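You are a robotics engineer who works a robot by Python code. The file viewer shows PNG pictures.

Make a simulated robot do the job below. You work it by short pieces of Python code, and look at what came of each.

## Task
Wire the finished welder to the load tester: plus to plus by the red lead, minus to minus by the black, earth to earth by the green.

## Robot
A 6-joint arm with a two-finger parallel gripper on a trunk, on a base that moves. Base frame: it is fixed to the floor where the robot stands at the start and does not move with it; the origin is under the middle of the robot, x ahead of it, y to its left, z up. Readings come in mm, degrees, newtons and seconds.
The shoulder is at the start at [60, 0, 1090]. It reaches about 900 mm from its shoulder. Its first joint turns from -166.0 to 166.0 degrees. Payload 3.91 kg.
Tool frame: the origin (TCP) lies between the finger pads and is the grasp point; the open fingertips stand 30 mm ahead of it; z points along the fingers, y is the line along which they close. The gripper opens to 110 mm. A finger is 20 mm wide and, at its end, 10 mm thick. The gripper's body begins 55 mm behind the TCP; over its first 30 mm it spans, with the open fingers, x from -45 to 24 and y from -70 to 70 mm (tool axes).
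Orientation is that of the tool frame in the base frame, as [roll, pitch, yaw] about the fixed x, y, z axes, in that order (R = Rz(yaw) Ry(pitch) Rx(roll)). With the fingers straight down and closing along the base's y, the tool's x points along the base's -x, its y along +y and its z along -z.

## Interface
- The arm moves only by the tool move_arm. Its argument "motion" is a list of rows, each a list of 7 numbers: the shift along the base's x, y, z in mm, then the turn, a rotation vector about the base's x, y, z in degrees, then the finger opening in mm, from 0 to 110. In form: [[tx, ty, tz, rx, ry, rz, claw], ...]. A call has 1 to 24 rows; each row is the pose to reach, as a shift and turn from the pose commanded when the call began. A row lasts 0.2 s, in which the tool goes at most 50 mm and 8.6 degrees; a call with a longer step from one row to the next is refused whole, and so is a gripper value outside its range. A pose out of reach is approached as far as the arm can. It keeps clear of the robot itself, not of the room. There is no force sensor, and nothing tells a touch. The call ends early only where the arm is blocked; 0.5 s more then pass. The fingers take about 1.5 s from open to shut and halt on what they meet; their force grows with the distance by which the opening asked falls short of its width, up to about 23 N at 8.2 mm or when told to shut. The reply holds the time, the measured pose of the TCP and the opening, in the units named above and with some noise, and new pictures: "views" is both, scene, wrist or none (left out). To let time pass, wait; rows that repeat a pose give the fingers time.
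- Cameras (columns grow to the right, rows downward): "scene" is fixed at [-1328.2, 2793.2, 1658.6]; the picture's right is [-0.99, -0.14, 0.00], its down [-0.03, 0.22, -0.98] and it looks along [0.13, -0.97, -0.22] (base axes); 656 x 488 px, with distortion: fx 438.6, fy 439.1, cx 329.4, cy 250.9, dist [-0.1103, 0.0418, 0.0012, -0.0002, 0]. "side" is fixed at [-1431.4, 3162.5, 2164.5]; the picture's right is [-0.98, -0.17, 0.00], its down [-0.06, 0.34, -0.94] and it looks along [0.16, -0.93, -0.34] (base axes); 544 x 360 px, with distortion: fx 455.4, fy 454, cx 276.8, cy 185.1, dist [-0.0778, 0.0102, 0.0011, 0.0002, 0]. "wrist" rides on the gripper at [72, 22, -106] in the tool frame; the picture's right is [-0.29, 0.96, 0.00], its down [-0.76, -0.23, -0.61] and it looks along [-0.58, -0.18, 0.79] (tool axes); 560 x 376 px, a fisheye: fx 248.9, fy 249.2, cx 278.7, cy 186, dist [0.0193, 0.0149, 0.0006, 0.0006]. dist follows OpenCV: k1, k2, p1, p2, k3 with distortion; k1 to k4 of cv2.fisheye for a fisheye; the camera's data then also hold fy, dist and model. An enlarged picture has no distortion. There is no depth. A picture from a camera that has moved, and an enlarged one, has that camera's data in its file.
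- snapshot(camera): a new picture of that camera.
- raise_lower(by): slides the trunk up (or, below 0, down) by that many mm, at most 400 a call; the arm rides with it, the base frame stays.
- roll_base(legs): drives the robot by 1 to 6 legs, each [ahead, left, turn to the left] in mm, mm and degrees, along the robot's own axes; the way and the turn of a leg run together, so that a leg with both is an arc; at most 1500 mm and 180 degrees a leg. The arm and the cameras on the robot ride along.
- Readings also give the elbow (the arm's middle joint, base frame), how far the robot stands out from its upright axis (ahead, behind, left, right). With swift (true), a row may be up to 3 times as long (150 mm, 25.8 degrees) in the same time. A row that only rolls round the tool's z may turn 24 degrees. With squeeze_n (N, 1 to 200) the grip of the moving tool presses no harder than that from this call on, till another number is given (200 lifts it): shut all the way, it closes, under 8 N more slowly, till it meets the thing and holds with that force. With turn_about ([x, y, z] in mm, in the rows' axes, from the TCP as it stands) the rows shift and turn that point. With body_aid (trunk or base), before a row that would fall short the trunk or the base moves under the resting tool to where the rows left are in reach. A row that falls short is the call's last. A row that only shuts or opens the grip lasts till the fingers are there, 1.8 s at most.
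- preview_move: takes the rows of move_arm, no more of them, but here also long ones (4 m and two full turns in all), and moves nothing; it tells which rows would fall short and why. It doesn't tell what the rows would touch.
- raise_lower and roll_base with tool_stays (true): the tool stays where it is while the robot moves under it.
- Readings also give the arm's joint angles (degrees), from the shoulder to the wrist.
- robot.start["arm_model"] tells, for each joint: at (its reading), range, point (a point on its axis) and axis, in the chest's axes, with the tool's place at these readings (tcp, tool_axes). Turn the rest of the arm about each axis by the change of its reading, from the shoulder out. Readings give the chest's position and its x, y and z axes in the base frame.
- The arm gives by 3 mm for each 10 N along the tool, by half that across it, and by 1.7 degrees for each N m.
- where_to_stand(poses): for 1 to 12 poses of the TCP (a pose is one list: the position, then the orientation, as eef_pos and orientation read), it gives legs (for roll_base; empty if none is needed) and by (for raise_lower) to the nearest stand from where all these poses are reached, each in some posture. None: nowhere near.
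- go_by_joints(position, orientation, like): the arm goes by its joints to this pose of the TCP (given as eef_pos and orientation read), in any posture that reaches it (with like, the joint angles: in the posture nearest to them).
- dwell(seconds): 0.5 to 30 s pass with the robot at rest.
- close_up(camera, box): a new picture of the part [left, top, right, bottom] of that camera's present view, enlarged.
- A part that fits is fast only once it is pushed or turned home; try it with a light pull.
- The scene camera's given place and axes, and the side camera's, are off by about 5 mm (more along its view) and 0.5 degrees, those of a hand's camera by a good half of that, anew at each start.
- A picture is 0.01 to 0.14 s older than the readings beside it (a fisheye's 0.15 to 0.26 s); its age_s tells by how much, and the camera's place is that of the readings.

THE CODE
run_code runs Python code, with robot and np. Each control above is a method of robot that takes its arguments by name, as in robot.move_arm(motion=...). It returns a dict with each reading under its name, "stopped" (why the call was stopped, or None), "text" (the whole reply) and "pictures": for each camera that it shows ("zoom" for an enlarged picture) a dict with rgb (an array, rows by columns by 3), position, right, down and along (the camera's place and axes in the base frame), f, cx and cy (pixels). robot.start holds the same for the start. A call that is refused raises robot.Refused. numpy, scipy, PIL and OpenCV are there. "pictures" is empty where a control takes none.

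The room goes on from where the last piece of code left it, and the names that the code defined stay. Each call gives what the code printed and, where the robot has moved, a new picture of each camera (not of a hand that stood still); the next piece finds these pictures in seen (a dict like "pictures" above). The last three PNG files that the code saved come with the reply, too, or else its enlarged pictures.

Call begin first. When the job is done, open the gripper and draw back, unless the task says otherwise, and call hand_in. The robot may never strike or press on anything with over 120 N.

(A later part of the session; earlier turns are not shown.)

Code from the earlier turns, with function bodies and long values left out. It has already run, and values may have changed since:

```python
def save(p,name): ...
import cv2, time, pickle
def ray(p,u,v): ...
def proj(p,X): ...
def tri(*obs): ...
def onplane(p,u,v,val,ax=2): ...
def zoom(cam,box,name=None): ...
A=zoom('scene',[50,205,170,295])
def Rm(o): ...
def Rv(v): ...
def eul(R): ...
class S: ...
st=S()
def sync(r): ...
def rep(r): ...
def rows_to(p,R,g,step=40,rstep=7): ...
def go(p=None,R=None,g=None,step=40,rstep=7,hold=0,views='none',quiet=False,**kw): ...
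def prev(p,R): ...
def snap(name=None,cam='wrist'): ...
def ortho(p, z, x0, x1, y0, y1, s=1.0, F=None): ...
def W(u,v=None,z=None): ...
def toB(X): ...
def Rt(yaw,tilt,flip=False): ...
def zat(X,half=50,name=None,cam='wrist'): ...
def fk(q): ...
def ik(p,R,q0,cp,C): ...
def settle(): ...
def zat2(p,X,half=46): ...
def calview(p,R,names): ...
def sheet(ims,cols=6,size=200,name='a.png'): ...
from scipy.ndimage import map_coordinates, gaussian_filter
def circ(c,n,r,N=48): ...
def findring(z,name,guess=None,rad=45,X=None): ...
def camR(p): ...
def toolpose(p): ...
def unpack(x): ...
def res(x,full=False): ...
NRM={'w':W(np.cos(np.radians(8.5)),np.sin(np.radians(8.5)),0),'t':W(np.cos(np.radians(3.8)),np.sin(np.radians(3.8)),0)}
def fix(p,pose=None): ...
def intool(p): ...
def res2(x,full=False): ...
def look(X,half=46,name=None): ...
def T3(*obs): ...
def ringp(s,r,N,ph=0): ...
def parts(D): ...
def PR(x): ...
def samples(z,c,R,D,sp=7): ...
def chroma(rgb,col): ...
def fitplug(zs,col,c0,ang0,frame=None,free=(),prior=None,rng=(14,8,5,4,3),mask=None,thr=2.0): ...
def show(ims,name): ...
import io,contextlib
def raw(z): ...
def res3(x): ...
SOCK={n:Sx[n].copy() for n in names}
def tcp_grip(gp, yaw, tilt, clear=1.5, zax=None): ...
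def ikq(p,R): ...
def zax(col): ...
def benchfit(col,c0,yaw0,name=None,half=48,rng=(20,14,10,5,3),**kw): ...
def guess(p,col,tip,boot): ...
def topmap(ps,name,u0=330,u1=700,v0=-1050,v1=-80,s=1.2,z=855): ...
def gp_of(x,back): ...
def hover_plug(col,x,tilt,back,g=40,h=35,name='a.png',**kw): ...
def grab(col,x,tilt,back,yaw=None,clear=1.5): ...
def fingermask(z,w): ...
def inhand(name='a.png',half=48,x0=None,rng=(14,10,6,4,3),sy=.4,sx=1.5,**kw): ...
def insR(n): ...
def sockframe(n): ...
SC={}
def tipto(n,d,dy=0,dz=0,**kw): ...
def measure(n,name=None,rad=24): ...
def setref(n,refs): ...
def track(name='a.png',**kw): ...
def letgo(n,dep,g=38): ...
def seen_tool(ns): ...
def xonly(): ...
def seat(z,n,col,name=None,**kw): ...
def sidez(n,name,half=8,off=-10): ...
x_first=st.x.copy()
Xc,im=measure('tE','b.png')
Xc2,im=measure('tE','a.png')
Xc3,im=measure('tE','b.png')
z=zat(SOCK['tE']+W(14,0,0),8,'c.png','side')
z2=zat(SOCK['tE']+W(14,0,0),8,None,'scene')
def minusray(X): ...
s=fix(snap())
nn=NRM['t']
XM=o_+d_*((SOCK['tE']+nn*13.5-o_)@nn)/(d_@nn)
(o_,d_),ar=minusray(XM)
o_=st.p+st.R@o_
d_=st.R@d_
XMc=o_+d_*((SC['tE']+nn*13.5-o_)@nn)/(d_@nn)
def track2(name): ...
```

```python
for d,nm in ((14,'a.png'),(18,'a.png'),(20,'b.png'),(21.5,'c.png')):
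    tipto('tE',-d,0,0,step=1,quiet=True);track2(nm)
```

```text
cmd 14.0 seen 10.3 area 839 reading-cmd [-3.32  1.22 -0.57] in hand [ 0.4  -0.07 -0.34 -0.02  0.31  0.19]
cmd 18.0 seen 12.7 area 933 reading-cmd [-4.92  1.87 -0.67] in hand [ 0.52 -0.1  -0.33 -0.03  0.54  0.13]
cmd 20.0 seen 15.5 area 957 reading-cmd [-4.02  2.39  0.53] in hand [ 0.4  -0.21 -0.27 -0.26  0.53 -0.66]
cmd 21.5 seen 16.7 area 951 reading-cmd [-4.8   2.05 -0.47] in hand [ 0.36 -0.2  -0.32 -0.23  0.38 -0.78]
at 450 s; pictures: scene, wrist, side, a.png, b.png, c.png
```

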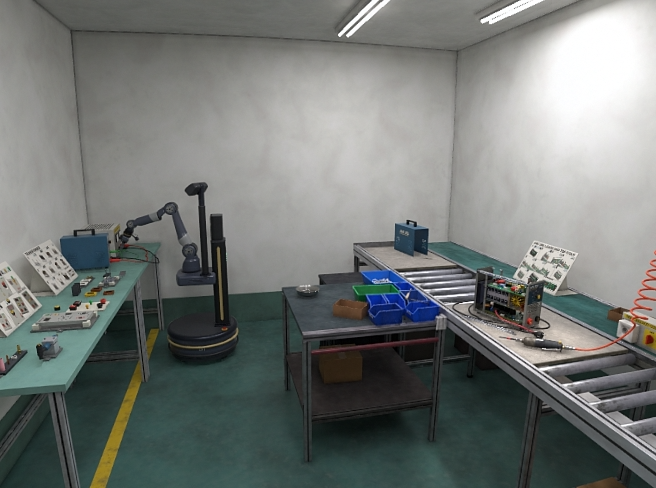

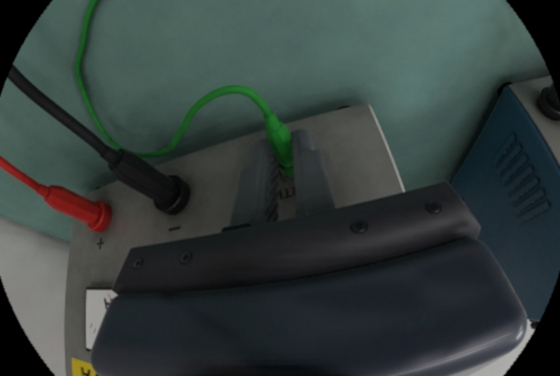

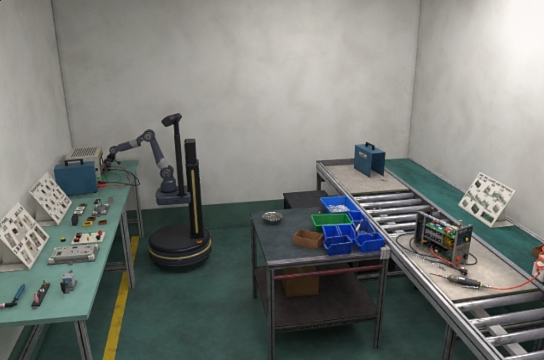

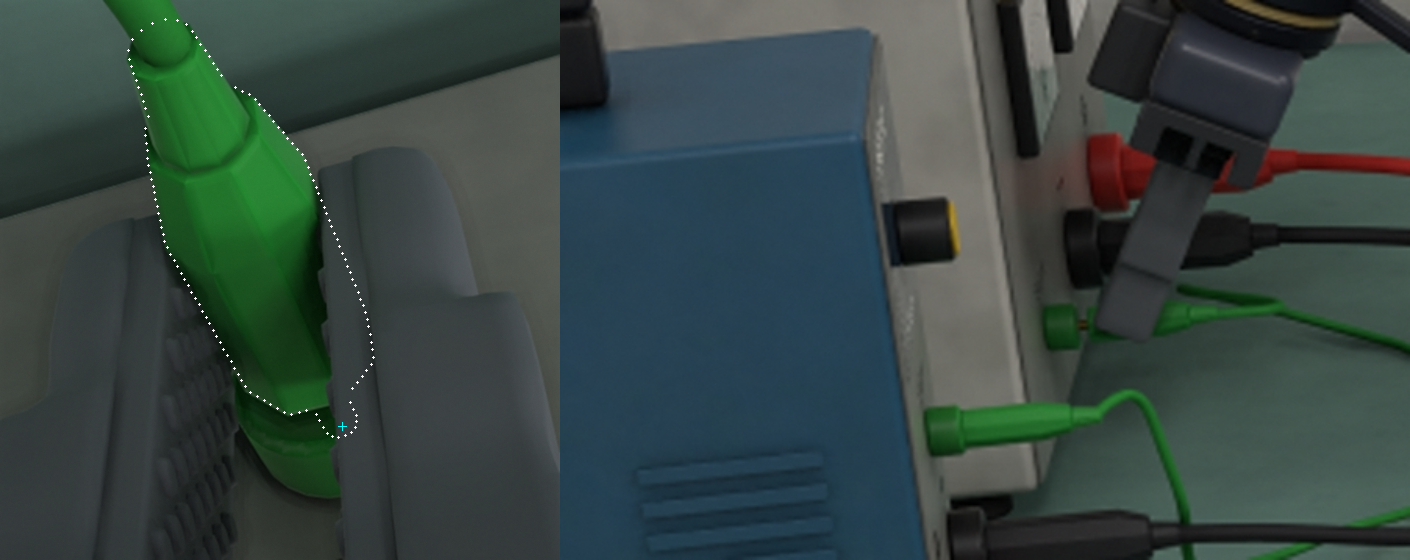

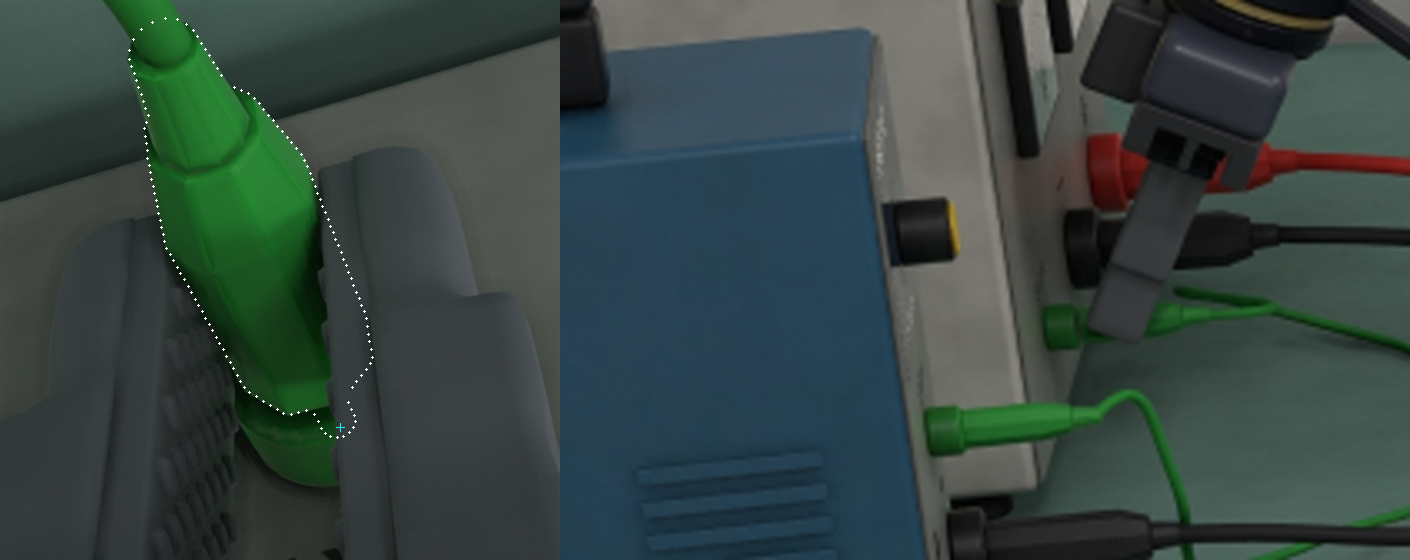

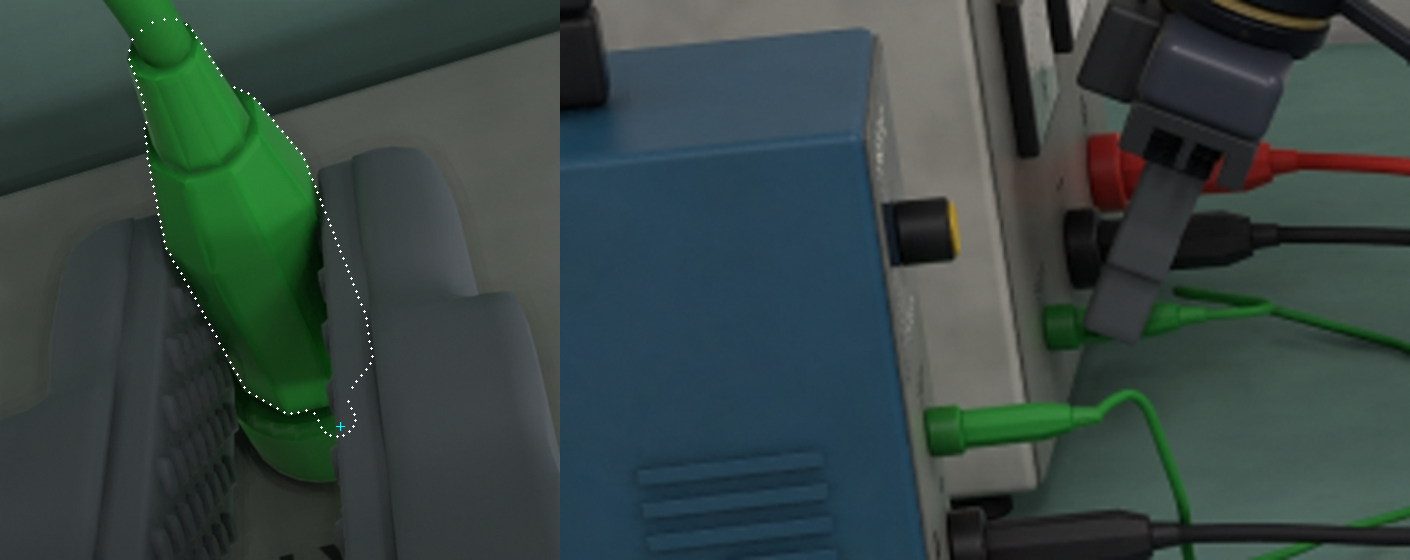

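```python
for d,nm in ((23,'a.png'),(17,'b.png'),(14.2,'c.png')):
    tipto('tE',-d,0,0,step=1,quiet=True);track2(nm)
```

```text
cmd 23.0 seen 16.8 area 961 reading-cmd [-6.21  2.01 -0.37] in hand [ 0.52 -0.2  -0.49 -0.2   0.39 -0.63]
cmd 17.0 seen 16.5 area 961 reading-cmd [-0.52  2.04 -0.77] in hand [ 0.6  -0.2  -0.47 -0.18  0.56 -0.4 ]
cmd 14.2 seen 16.3 area 953 reading-cmd [ 1.9   1.   -1.67] in hand [ 0.48 -0.19 -0.4  -0.22  0.4  -0.32]
at 454 s; pictures: scene, wrist, side, a.png, b.png, c.png
```

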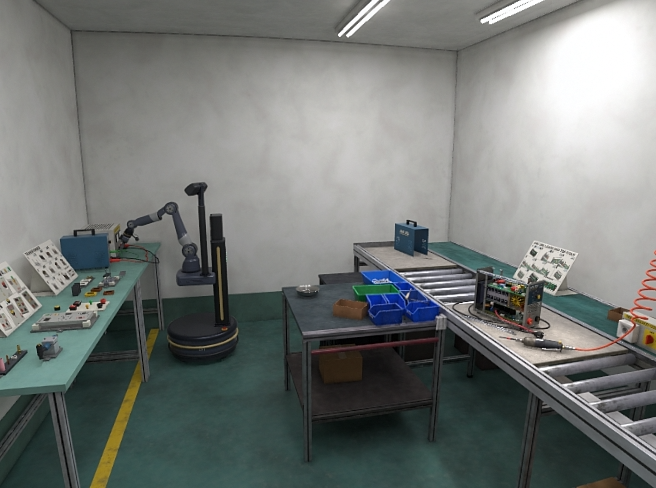

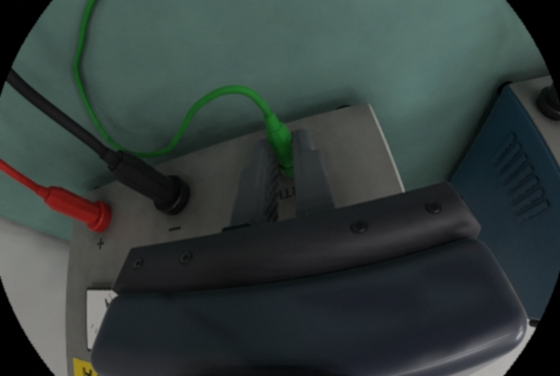

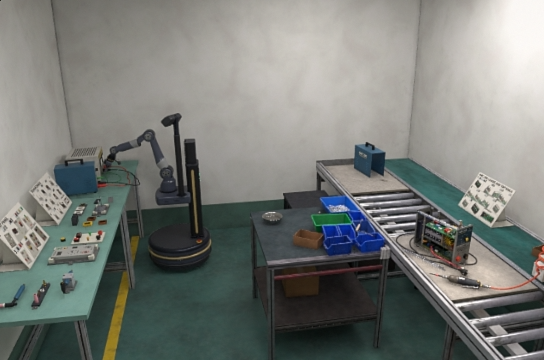

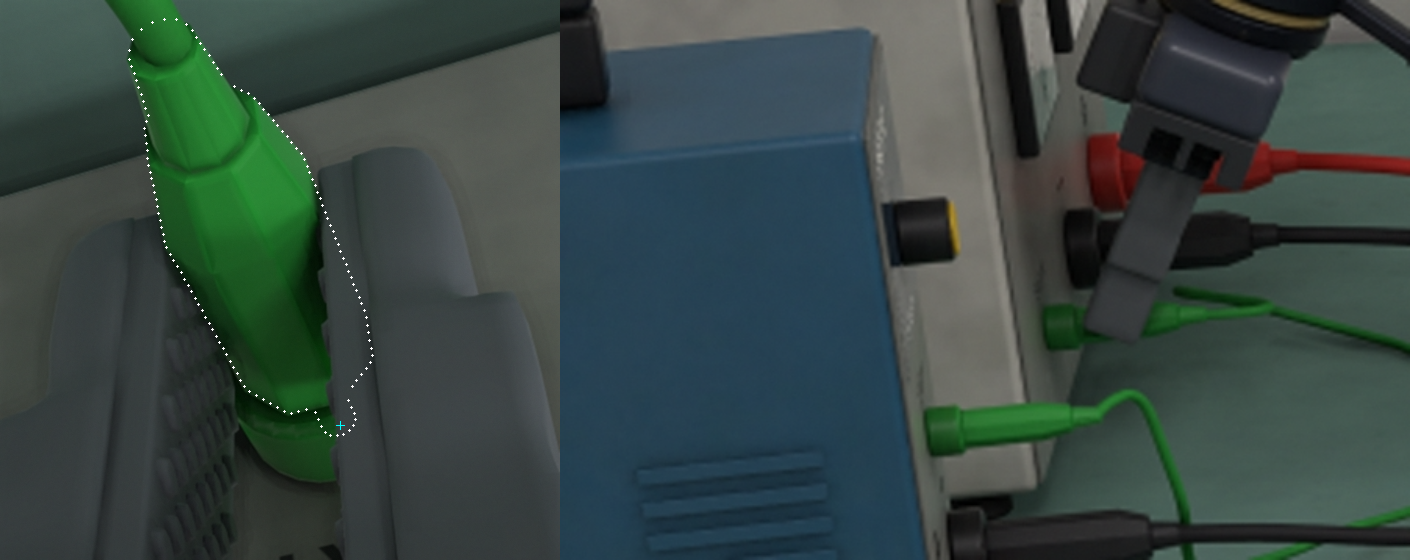

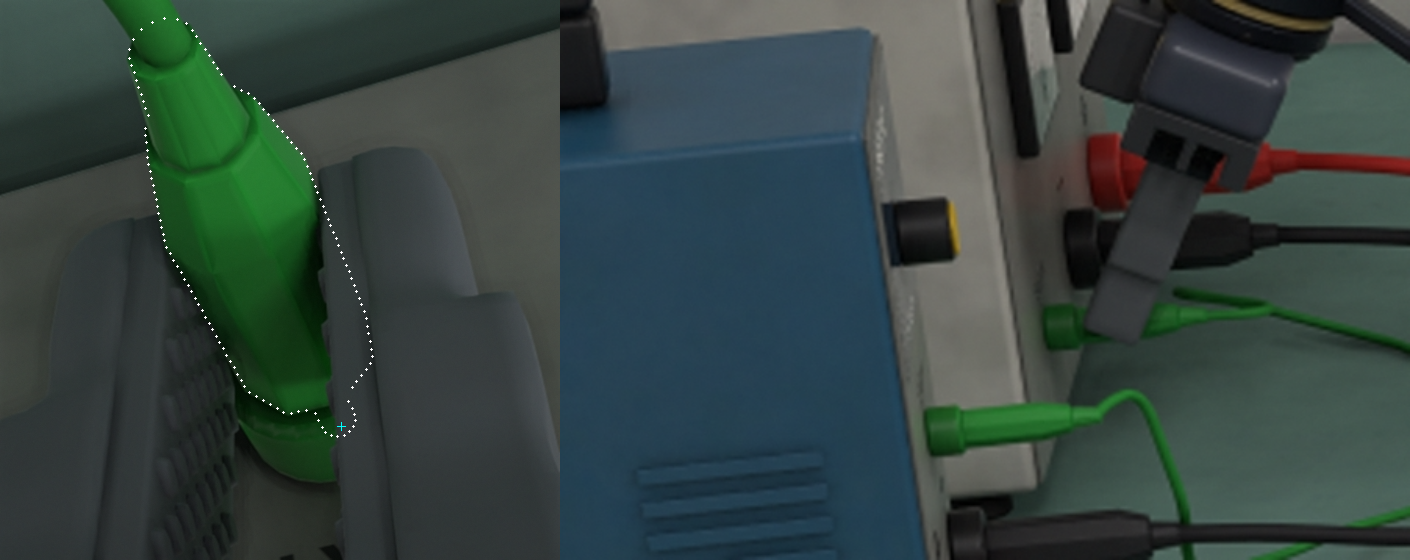

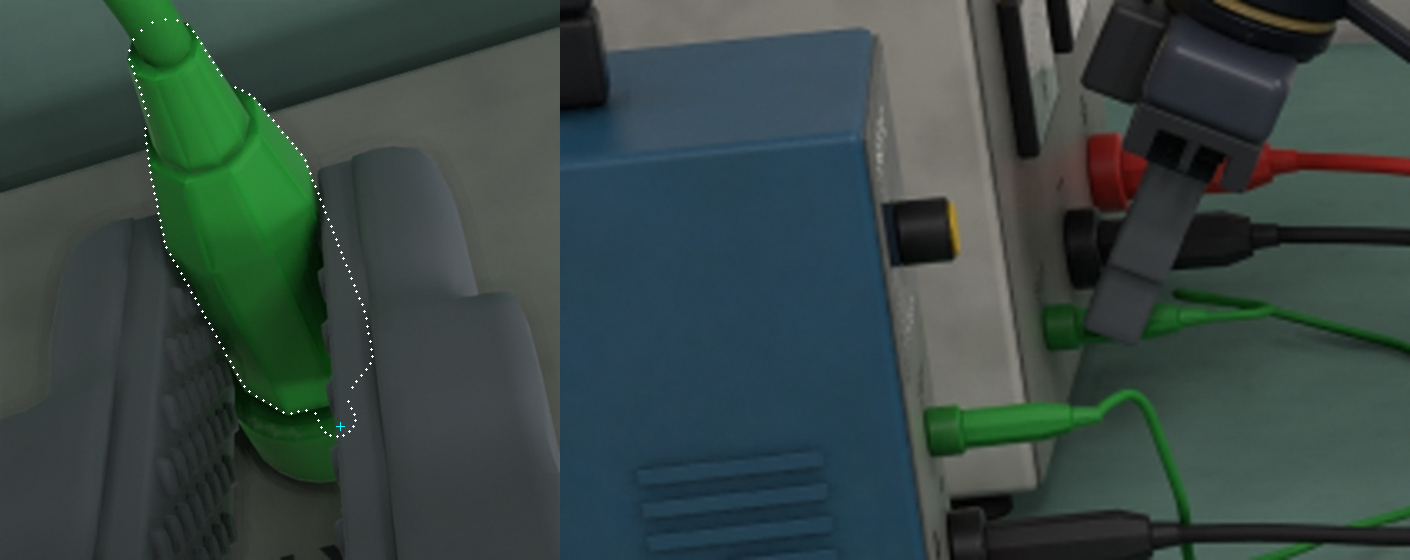

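```python
letgo('tE',16.6,g=30)
go(W(540,-640,1080),Rt(4,8),g=110);settle()
zs=[look(SOCK[n]-NRM['t']*15,40) for n in ('t+','t-','tE')]
show([z['rgb'] for z in zs],'a.png')
go(W(480,-500,1120),Rt(4,8),quiet=True)
go(W(535,-259,1090),Rt(8.5,10));settle()
zw=look(W(590,-259,930),65)
go(W(380,-480,1180),Rt(0,15));robot.dwell(seconds=3)
save(zw,'b.png')
zat(W(580,-400,930),16,'c.png','side')
```

```text
t 459.2 pos [720.3, -303.3, 1008.3] ori [-180.0, 27.3, -155.5] err [-0.87 -0.29 -0.84] [-0.15  0.34  0.2 ] g 29.9 J [6.2, 17.3, 0.0, 77.4, 5.2, 58.3, -11.5] stopped None
t 460.5 pos [734.5, -400.8, 1078.3] ori [-179.9, 7.9, -154.5] err [-1.09 -0.67 -1.7 ] [-0.13  0.05  0.19] g 110.1 J [16.7, 27.4, 0.0, 48.2, 2.9, 96.9, -20.9] stopped None
t 465.0 pos [591.6, -46.4, 1090.2] ori [-180.0, 9.9, -150.4] err [-0.94  0.57  0.2 ] [-0.05  0.09 -0.2 ] g 110.1 J [-28.6, 32.9, 0.0, 38.5, -3.4, 99.1, 18.9] stopped None
t 468.4 pos [528.2, -309.9, 1180.5] ori [-179.9, 14.8, -158.7] err [-0.2  -0.72  0.5 ] [-0.16  0.15 -0.03] g 110.1 J [-5.1, -1.9, 0.0, 65.4, -1.3, 101.8, 4.1] stopped None
at 471 s; pictures: scene, wrist, side, a.png, b.png, c.png
```

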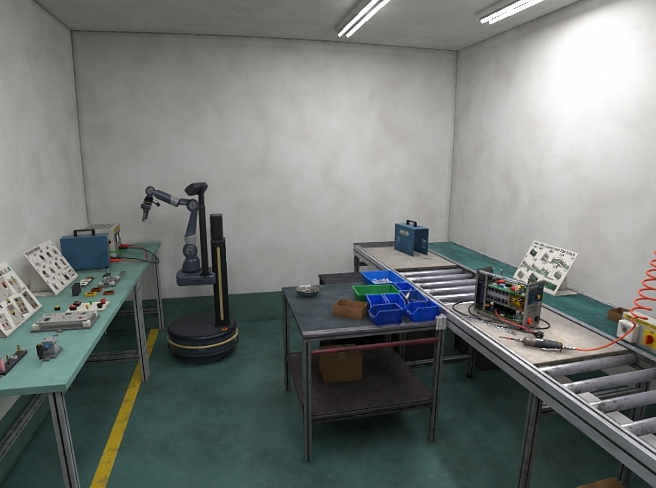

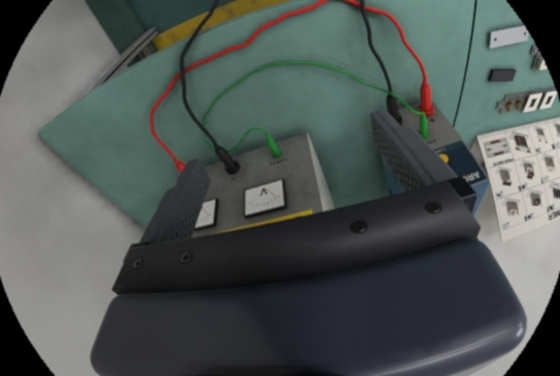

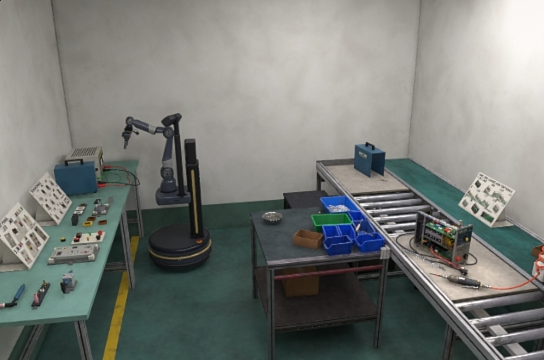

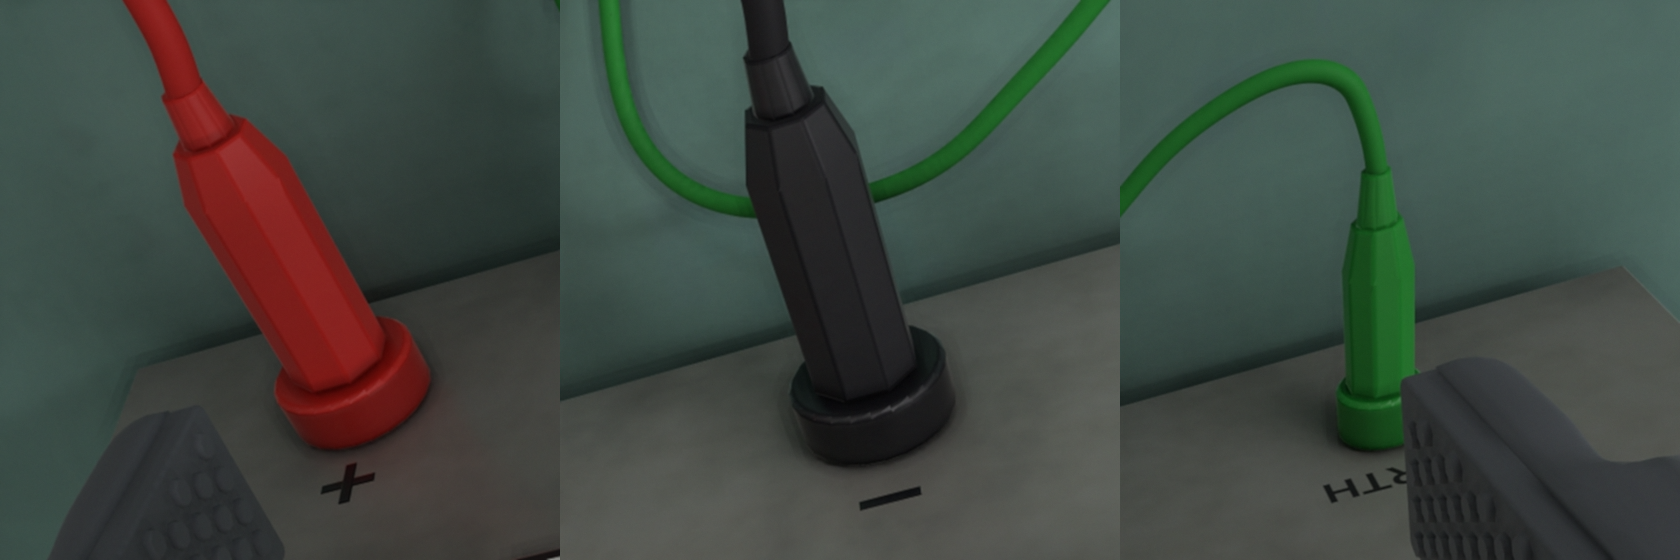

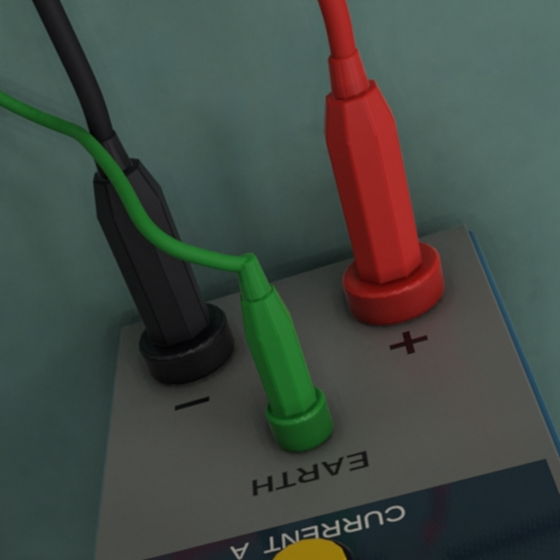

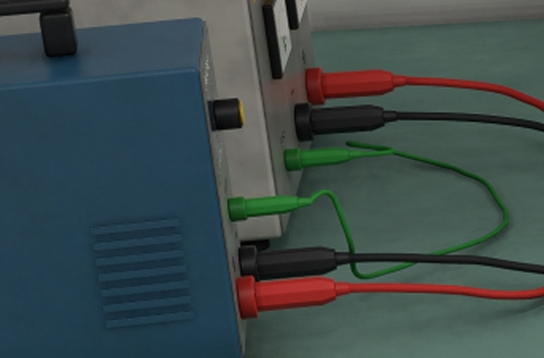

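```python
r=robot.dwell(seconds=10);print(r['text'])
A2=zoom('scene',[50,205,170,295]);show([A['rgb'],A2['rgb']],'a.png')
zat(W(580,-400,930),16,'b.png','scene')
```

```text
time: 481.4
eef_pos: [528.1, -309.4, 1180.3]
orientation: [-179.9, 14.8, -158.7]
gripper_width: 110.1
joint angles: [-5.2, -1.9, 0.0, 65.4, -1.3, 101.8, 4.2]
elbow: [195.5, -460.4, 1255.2]
trunk travel left (down, up): [-332.0, 258.0]
robot x, y, heading: [174.6, -467.9, 20.9]
stands out: [412.0, 296.0, 296.0, 296.0]
chest position: [179.1, -465.7, 891.9]
chest axes: [[0.9351, 0.3544, -0.0001], [-0.3544, 0.9351, -0.0005], [-0.0001, 0.0005, 1.0]]
at 481 s; pictures: scene, wrist, side, a.png, b.png
```

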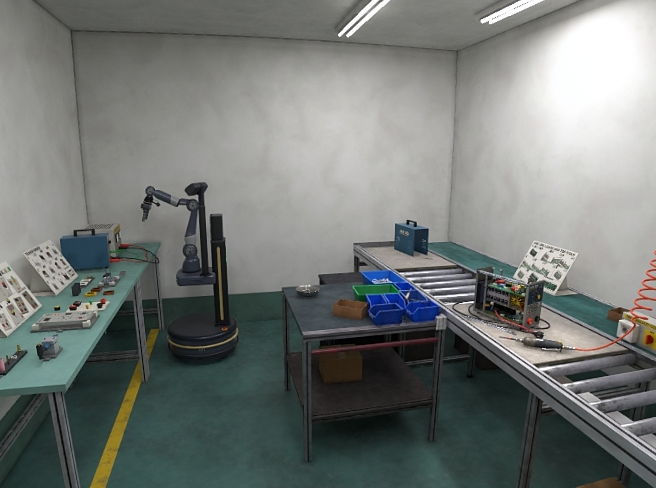

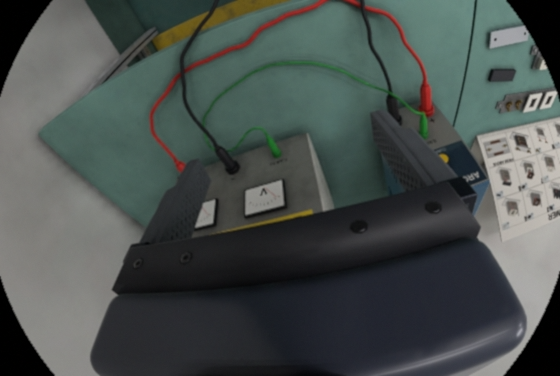

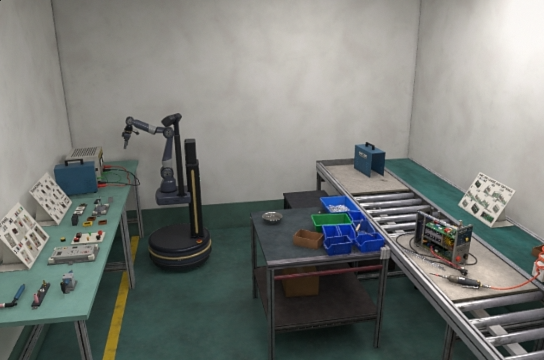

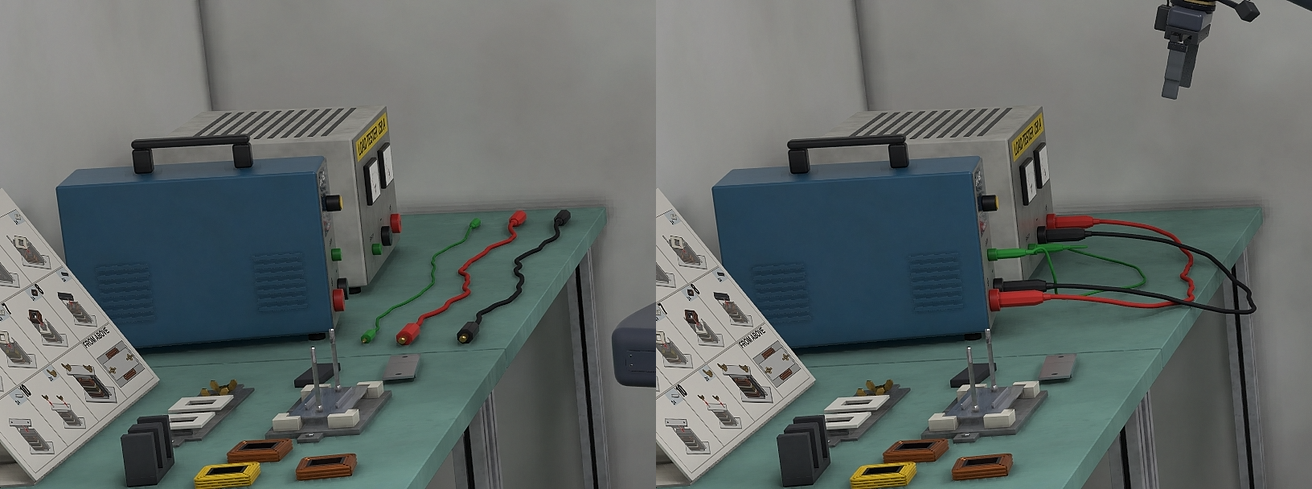

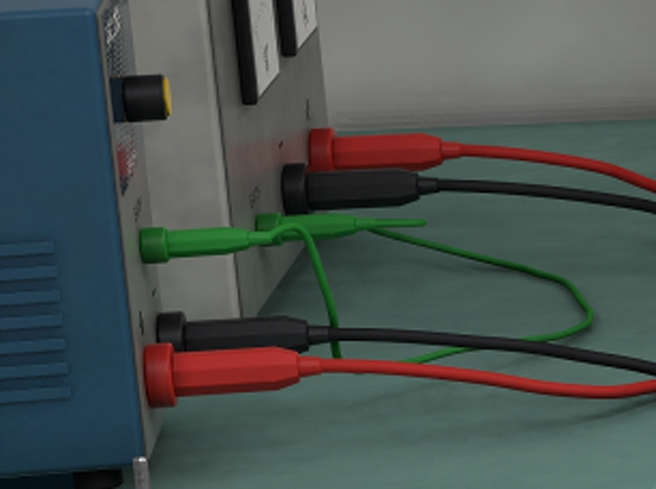

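Request:
hand_in()

```text
Handed in.
```

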